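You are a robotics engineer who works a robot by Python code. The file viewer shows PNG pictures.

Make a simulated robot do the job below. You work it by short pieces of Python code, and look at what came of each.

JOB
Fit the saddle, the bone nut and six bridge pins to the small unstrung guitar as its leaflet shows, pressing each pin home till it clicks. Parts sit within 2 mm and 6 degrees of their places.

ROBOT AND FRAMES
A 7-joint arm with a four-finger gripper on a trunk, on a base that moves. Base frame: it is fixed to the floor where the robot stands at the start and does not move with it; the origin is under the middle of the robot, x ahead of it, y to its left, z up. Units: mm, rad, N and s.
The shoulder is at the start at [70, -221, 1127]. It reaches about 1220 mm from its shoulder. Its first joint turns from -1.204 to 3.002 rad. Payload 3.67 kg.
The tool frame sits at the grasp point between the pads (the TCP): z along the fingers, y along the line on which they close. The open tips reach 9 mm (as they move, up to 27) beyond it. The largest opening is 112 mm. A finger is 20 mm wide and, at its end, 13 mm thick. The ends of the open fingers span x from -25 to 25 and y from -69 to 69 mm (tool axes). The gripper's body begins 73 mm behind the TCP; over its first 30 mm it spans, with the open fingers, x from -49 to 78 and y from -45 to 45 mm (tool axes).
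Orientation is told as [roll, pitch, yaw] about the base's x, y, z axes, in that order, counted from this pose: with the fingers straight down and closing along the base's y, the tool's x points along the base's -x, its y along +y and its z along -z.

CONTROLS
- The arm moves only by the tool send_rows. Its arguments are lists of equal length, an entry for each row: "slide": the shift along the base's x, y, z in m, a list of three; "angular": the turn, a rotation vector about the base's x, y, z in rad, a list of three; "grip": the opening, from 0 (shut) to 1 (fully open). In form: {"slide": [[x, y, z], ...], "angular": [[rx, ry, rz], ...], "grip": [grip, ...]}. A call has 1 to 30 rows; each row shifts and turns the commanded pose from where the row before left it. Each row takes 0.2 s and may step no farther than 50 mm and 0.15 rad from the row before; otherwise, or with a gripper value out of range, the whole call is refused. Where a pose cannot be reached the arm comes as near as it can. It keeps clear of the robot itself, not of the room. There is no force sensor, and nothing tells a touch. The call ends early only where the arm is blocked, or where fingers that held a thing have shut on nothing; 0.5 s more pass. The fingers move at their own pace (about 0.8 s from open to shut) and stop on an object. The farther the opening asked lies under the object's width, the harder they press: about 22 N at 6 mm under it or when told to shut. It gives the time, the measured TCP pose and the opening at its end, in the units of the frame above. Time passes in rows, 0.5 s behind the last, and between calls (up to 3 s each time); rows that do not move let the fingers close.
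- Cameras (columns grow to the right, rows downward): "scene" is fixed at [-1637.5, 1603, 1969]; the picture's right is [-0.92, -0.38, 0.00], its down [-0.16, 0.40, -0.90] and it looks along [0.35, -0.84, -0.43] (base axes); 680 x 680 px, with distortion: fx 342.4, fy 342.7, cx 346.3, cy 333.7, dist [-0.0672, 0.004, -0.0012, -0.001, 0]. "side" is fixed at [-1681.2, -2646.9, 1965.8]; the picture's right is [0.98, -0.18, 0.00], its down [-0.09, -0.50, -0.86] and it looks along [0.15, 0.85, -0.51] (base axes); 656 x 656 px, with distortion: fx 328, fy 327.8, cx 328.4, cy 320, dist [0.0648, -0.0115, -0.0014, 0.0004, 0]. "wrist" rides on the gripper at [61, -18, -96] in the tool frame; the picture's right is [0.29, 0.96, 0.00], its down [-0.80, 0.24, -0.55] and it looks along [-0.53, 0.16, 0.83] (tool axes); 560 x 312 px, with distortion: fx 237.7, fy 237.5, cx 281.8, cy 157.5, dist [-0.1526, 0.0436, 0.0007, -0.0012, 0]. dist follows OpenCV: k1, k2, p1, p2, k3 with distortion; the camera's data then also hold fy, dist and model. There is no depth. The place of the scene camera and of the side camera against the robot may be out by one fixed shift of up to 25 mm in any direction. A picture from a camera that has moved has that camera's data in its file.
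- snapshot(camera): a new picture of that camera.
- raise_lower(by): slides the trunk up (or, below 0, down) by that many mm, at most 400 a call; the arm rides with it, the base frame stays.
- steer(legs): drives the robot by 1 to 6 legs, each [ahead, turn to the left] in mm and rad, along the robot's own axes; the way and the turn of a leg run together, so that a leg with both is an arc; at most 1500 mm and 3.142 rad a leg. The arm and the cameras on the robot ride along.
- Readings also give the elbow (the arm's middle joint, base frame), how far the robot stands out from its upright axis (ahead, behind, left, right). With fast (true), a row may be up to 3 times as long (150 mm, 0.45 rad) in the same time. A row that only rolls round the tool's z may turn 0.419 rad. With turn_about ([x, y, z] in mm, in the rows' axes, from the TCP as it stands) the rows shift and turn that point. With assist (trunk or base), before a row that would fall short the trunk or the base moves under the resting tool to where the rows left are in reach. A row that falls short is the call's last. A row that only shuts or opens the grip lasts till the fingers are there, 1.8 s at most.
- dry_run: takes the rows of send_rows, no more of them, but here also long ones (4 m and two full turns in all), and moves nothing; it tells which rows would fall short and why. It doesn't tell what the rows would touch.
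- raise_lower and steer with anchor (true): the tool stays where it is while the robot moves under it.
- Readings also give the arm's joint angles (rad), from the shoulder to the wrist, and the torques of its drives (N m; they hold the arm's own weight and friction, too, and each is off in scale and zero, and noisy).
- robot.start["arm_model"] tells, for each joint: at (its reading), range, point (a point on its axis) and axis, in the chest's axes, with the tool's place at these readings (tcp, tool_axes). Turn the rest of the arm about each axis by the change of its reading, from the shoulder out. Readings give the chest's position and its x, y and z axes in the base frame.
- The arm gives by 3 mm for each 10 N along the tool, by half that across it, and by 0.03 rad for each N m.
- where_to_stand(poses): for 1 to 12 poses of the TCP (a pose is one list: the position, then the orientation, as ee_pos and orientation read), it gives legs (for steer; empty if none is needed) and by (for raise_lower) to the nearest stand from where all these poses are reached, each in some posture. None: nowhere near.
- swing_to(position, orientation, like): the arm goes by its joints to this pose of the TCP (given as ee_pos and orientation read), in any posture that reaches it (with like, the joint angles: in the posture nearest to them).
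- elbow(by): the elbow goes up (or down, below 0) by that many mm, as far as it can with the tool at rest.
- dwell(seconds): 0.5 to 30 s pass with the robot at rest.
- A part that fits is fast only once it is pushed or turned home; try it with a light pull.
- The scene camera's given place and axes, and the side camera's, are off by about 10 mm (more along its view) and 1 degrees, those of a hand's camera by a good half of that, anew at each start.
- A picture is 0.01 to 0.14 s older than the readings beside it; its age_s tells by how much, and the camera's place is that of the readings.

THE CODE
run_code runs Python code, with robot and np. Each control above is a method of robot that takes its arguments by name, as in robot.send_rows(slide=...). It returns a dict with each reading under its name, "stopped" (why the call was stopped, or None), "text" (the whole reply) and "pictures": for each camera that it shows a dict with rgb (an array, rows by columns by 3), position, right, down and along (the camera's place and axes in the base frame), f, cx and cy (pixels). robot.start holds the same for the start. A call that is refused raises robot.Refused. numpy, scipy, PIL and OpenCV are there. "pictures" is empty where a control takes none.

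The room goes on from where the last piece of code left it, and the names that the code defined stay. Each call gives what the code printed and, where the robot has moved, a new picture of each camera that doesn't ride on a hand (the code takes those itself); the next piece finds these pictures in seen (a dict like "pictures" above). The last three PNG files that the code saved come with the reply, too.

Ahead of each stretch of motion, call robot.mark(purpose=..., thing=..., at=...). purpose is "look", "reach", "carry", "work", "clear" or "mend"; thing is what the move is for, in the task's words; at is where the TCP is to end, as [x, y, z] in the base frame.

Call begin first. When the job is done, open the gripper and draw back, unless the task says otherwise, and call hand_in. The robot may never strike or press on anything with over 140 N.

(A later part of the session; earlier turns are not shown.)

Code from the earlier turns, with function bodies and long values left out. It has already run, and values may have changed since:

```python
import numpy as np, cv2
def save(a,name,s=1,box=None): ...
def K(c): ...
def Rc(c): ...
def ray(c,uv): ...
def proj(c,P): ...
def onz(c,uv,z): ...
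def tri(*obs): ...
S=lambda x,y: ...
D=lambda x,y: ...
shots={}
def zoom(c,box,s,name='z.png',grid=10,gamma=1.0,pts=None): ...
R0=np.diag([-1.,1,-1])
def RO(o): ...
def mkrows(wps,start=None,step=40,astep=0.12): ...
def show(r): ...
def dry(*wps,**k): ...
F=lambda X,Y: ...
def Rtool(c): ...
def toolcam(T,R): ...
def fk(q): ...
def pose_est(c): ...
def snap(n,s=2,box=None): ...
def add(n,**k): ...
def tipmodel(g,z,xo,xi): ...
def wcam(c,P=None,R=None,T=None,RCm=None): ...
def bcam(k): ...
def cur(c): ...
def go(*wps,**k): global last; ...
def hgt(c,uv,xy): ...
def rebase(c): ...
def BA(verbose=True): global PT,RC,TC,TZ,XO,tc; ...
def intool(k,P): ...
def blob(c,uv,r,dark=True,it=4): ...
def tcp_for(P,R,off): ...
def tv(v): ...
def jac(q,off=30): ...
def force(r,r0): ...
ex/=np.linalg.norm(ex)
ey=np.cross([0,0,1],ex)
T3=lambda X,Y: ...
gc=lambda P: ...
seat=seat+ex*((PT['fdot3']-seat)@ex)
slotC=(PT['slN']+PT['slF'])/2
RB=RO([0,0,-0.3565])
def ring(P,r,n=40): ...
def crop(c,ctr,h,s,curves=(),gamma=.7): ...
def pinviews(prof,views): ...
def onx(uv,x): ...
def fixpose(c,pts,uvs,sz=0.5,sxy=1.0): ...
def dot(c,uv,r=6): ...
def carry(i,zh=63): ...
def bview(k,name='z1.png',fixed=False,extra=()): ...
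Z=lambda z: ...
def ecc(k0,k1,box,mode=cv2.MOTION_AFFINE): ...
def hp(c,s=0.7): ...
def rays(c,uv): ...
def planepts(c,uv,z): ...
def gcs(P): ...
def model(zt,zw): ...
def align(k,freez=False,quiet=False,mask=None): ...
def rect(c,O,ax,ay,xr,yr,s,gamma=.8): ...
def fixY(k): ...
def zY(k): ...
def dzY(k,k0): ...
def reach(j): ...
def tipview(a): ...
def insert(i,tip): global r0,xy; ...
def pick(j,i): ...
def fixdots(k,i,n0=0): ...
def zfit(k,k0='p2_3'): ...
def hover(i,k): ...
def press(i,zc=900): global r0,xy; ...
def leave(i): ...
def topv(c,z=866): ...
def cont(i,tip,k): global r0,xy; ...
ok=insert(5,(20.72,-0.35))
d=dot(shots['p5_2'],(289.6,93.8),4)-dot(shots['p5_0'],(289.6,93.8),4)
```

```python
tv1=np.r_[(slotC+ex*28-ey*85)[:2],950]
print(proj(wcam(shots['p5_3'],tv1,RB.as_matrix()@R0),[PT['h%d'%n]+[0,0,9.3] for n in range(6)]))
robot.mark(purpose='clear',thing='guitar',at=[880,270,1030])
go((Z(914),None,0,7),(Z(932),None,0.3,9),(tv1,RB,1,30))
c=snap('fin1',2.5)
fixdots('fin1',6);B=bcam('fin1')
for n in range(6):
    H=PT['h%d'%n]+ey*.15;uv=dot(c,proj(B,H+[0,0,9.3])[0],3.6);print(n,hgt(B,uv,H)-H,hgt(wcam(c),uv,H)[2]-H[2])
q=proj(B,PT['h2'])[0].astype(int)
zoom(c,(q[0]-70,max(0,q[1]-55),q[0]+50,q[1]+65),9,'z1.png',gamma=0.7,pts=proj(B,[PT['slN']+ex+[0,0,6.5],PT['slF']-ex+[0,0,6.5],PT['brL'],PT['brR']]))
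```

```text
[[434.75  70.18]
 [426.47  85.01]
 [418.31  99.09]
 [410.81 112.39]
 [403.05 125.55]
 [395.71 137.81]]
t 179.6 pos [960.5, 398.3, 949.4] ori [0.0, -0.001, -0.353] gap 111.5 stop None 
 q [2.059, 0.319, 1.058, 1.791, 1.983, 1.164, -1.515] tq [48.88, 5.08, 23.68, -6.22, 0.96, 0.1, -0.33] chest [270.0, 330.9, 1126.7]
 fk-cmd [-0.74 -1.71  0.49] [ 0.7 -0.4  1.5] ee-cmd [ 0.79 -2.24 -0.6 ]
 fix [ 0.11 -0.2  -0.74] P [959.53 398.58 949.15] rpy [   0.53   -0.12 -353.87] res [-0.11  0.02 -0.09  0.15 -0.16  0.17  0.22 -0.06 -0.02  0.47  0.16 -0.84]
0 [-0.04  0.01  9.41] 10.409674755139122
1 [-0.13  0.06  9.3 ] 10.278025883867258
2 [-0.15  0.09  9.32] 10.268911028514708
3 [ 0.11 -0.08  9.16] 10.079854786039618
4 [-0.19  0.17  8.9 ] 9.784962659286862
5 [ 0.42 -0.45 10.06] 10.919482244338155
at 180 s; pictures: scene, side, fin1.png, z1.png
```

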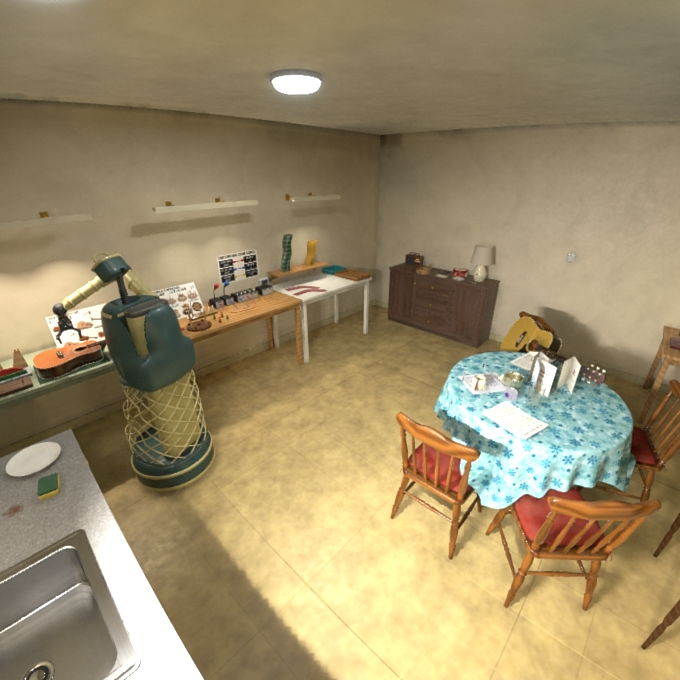

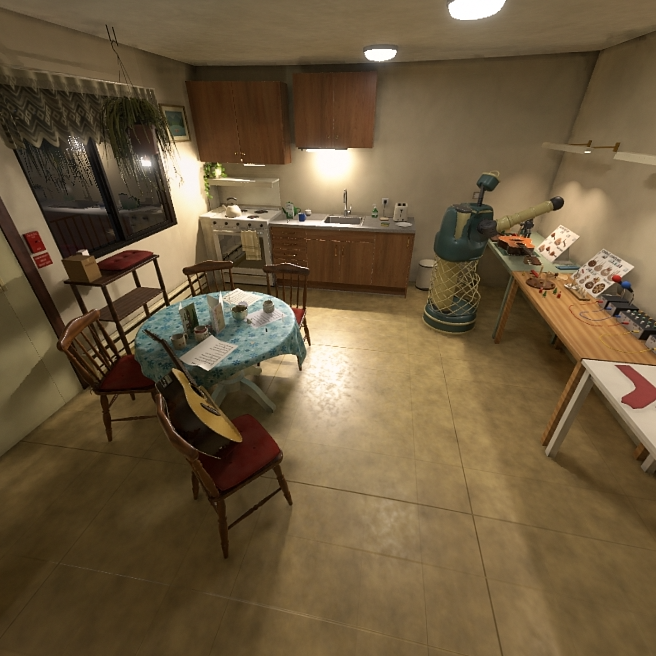

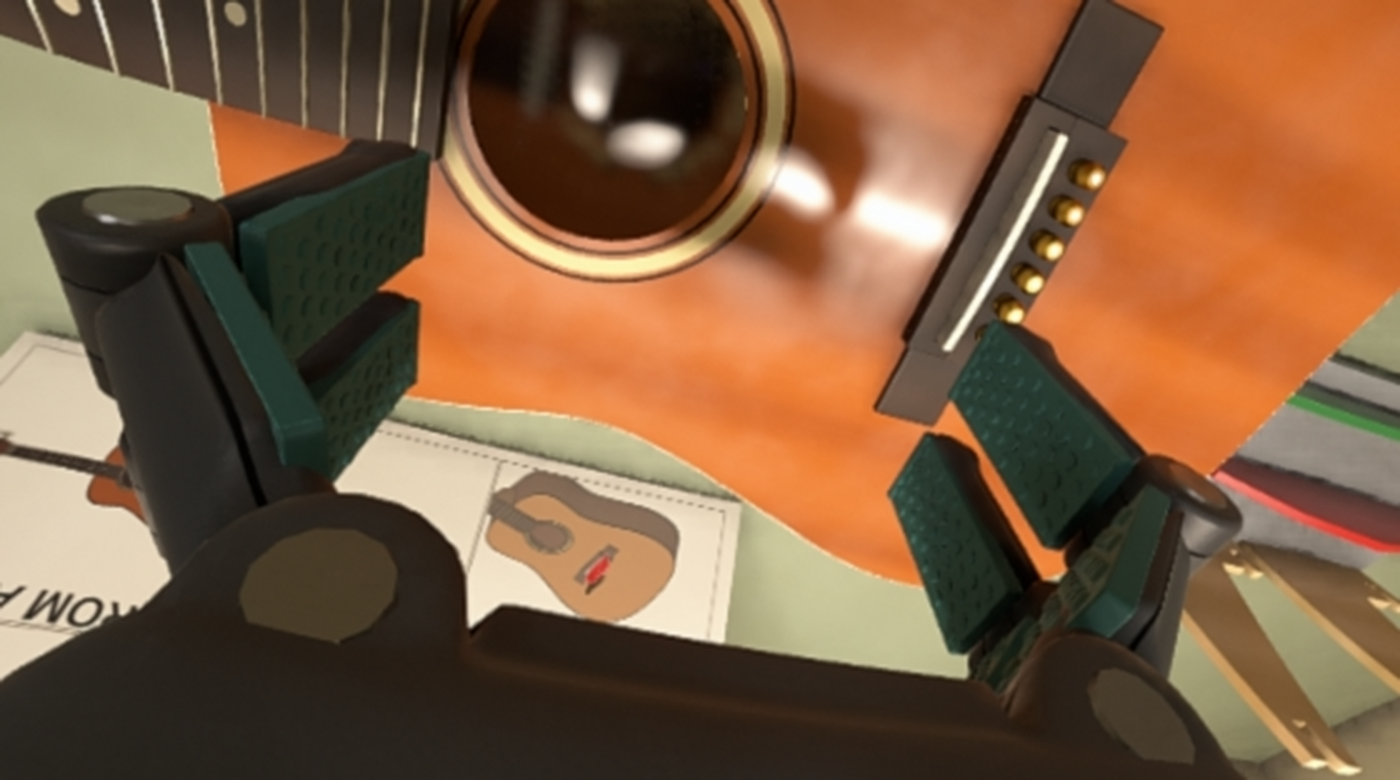

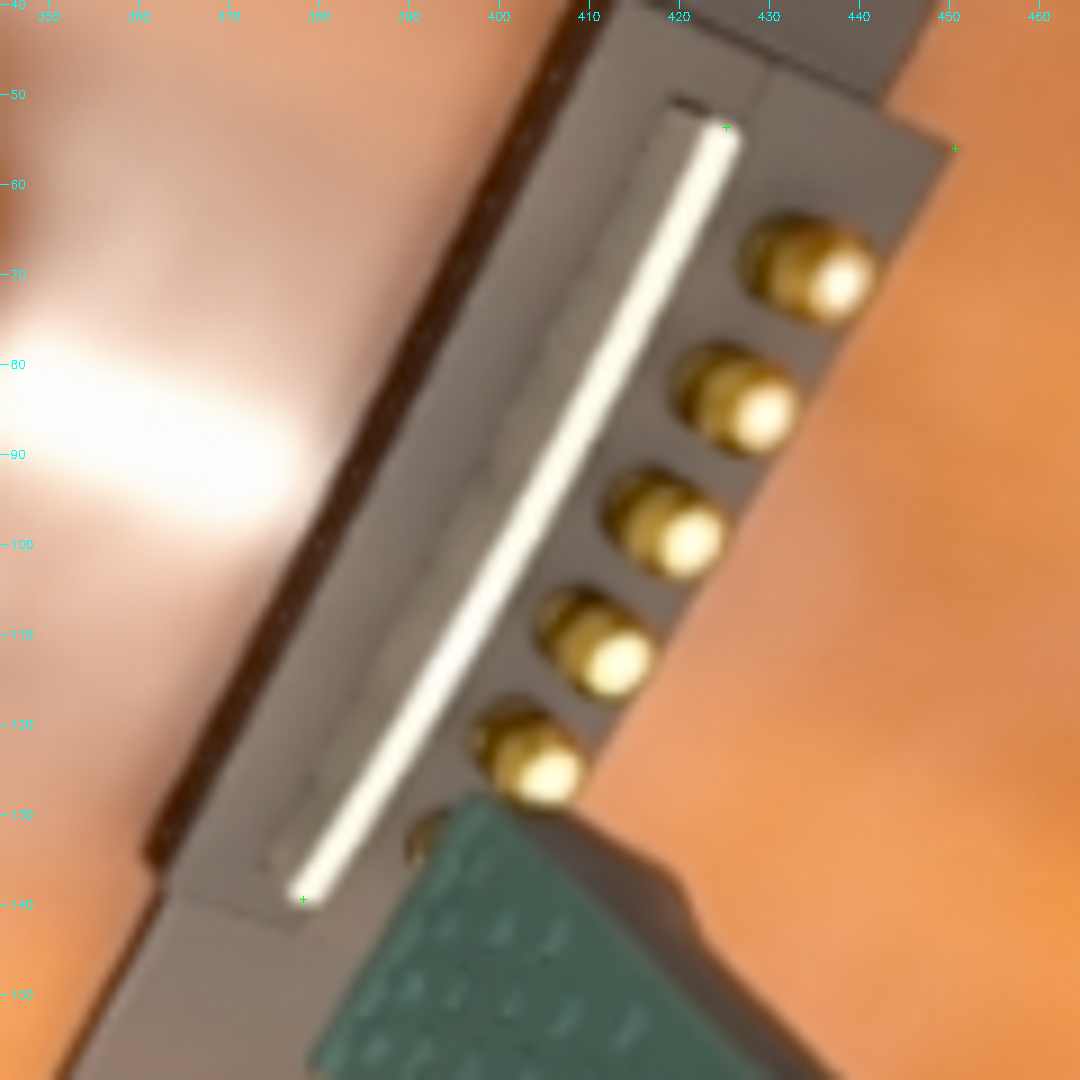

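```python
RF=RO([0,0,-0.62]);RM=RO([0,0,-0.43])
tv2=np.r_[(slotC+ex*36-ey*125)[:2],972];tv3=np.r_[(slotC+ex*30-ey*290)[:2],1060]
for t_,R_ in((tv2,RM),(tv3,RF)): print(proj(wcam(c,t_,R_.as_matrix()@R0),[PT['h0'],PT['h5']+[0,0,9.3],seat]))
go((tv2,RM,1,30));c=snap('fin2',0);fixdots('fin2',6);B=bcam('fin2')
for n in range(6):
    H=PT['h%d'%n]+ey*.15;uv=dot(c,proj(B,H+[0,0,9.3])[0],3.4);print(n,hgt(B,uv,H)-H)
q=proj(B,PT['h2'])[0].astype(int)
zoom(c,(q[0]-60,max(0,q[1]-50),q[0]+45,q[1]+55),9,'z1.png',gamma=0.7)
go((tv3,RF,1,35));c=snap('fin3',2.5);B=wcam(c);q=proj(B,seat)[0].astype(int)
zoom(c,(max(0,q[0]-35),max(0,q[1]-35),q[0]+55,q[1]+35),10,'z2.png',gamma=0.7,pts=proj(B,[np.r_[(seat+ex*a)[:2],875.5] for a in(-21.5,21.5)]+[PT['fr1N'],PT['fr1F'],PT['fdot3']]))
```

```text
[[  458.12    55.44]
 [  431.22   120.86]
 [-2183.52  -893.24]]
[[538.2   32.63]
 [515.14  84.63]
 [ 87.99  41.48]]
t 180.5 pos [953.4, 358.8, 972.3] ori [-0.001, 0.0, -0.416] gap 111.5 stop None 
 q [2.112, 0.389, 1.037, 1.845, 2.002, 1.173, -1.485] tq [46.91, 2.07, 22.97, -5.69, 0.96, 0.09, -0.45] chest [270.0, 330.9, 1126.6]
 fk-cmd [-0.88 -0.84  0.68] [ 0.1 -1.4 12.2] ee-cmd [ 0.14 -1.46  0.3 ]
 fix [-0.04 -0.43 -0.05] P [953.08 358.9  971.67] rpy [   0.11   -0.66 -417.57] res [-0.12  0.02  0.01  0.07 -0.09 -0.07  0.24 -0.29  0.01  0.05 -0.06  0.22]
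0 [-0.05  0.01  9.41]
1 [-0.05  0.02  9.26]
2 [ 0.03 -0.01  9.44]
3 [ 0.27 -0.16  9.24]
4 [-0.05  0.03  9.25]
5 [-0.15  0.12  9.13]
t 182.6 pos [890.8, 205.2, 1058.9] ori [-0.002, -0.005, -0.616] gap 111.5 stop None 
 q [2.323, 0.707, 0.988, 2.063, 2.046, 1.297, -1.395] tq [37.1, -10.44, 21.27, -6.84, 1.05, -0.05, -0.46] chest [269.6, 330.6, 1126.6]
 fk-cmd [-0.53 -2.1   0.35] [-4.  -2.   2.6] ee-cmd [ 0.71 -2.51 -1.1 ]
at 183 s; pictures: scene, side, z1.png, fin3.png, z2.png
```

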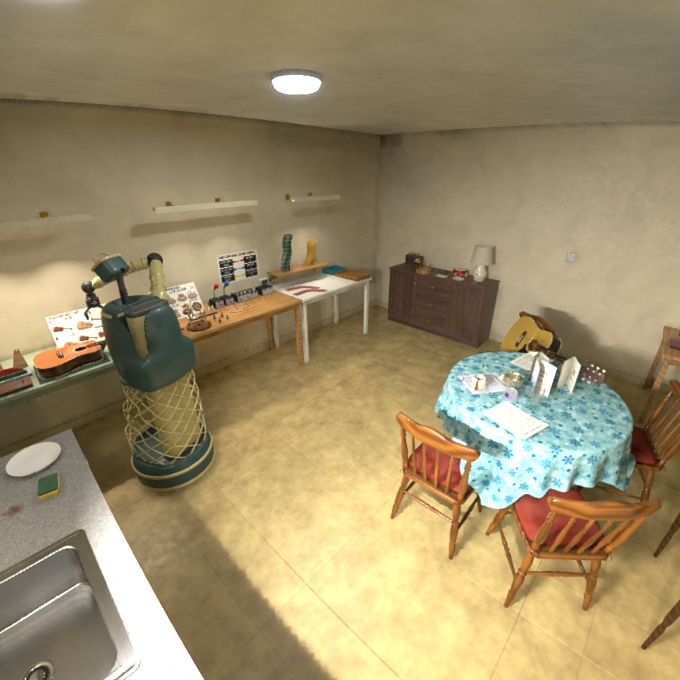

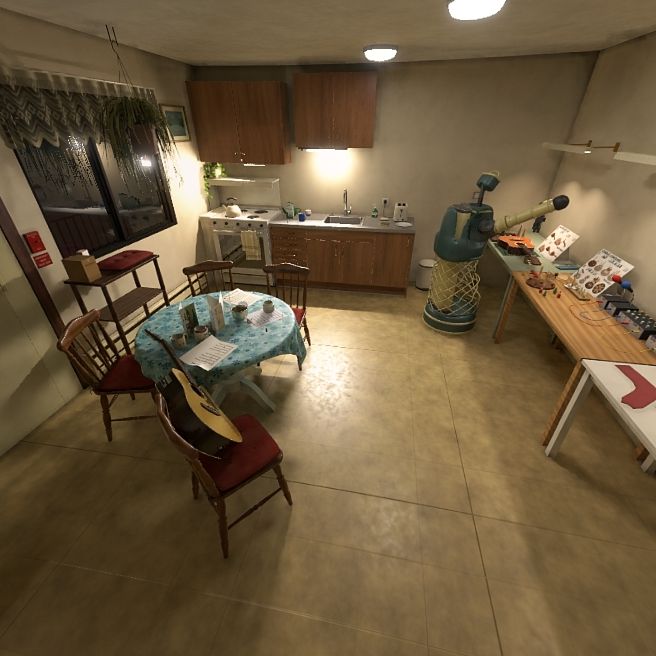

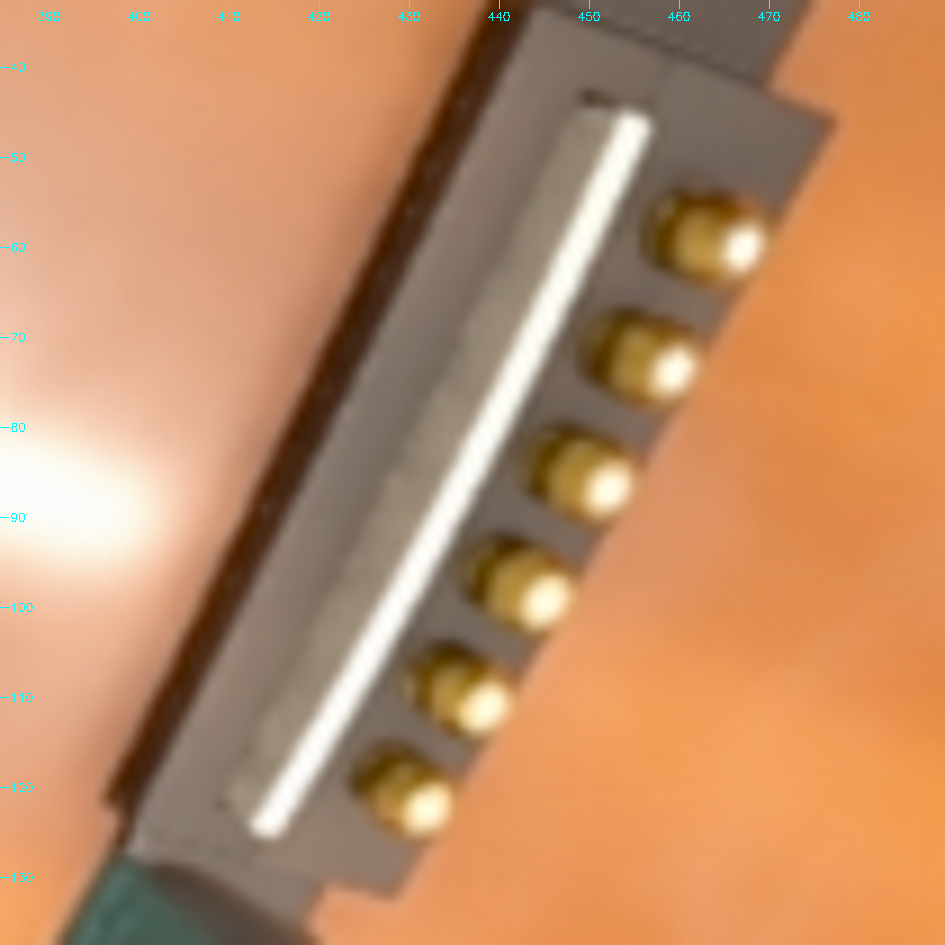

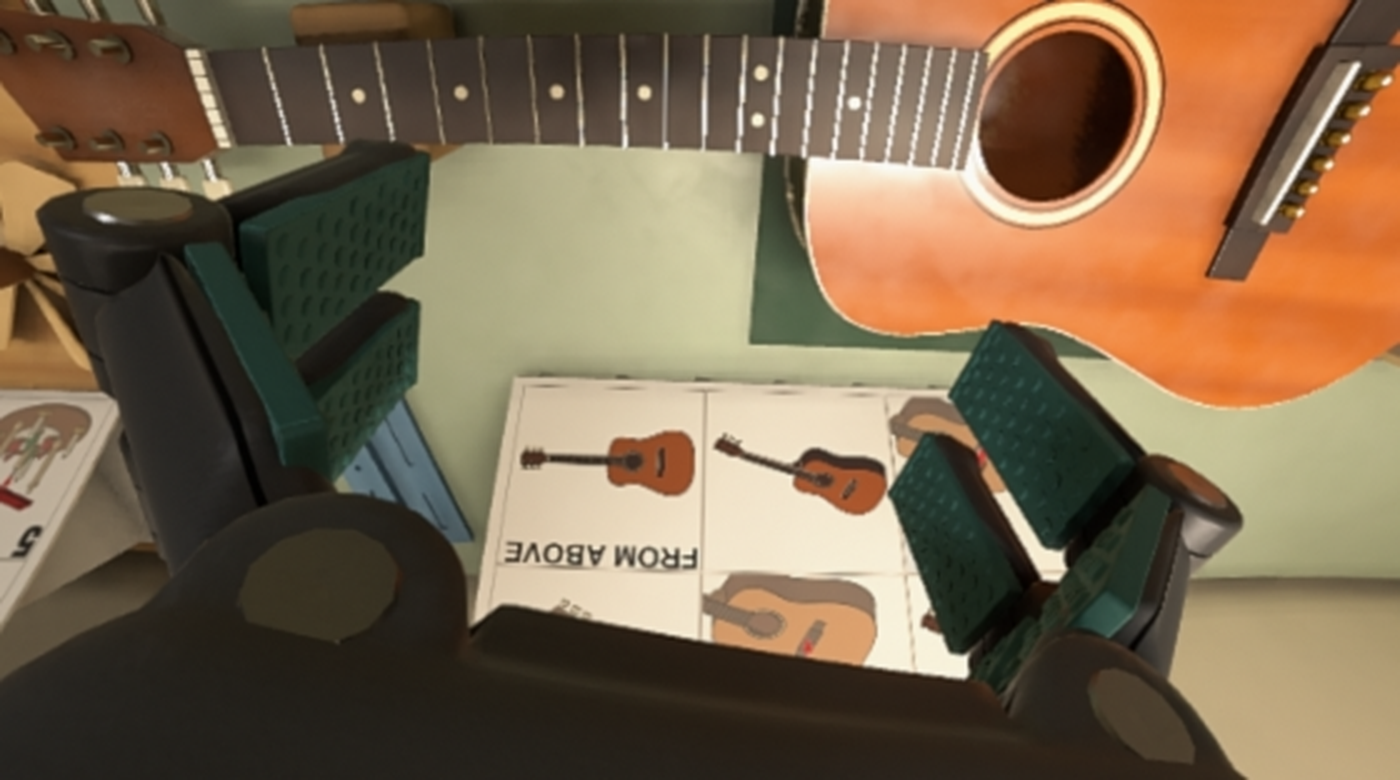

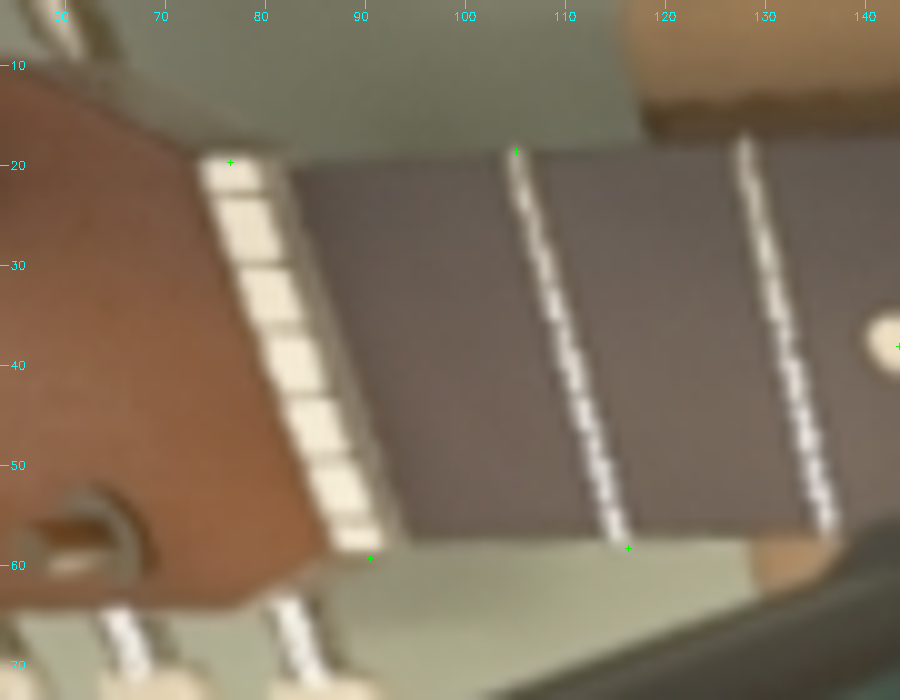

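Request:
hand_in()

```text
Handed in.
```

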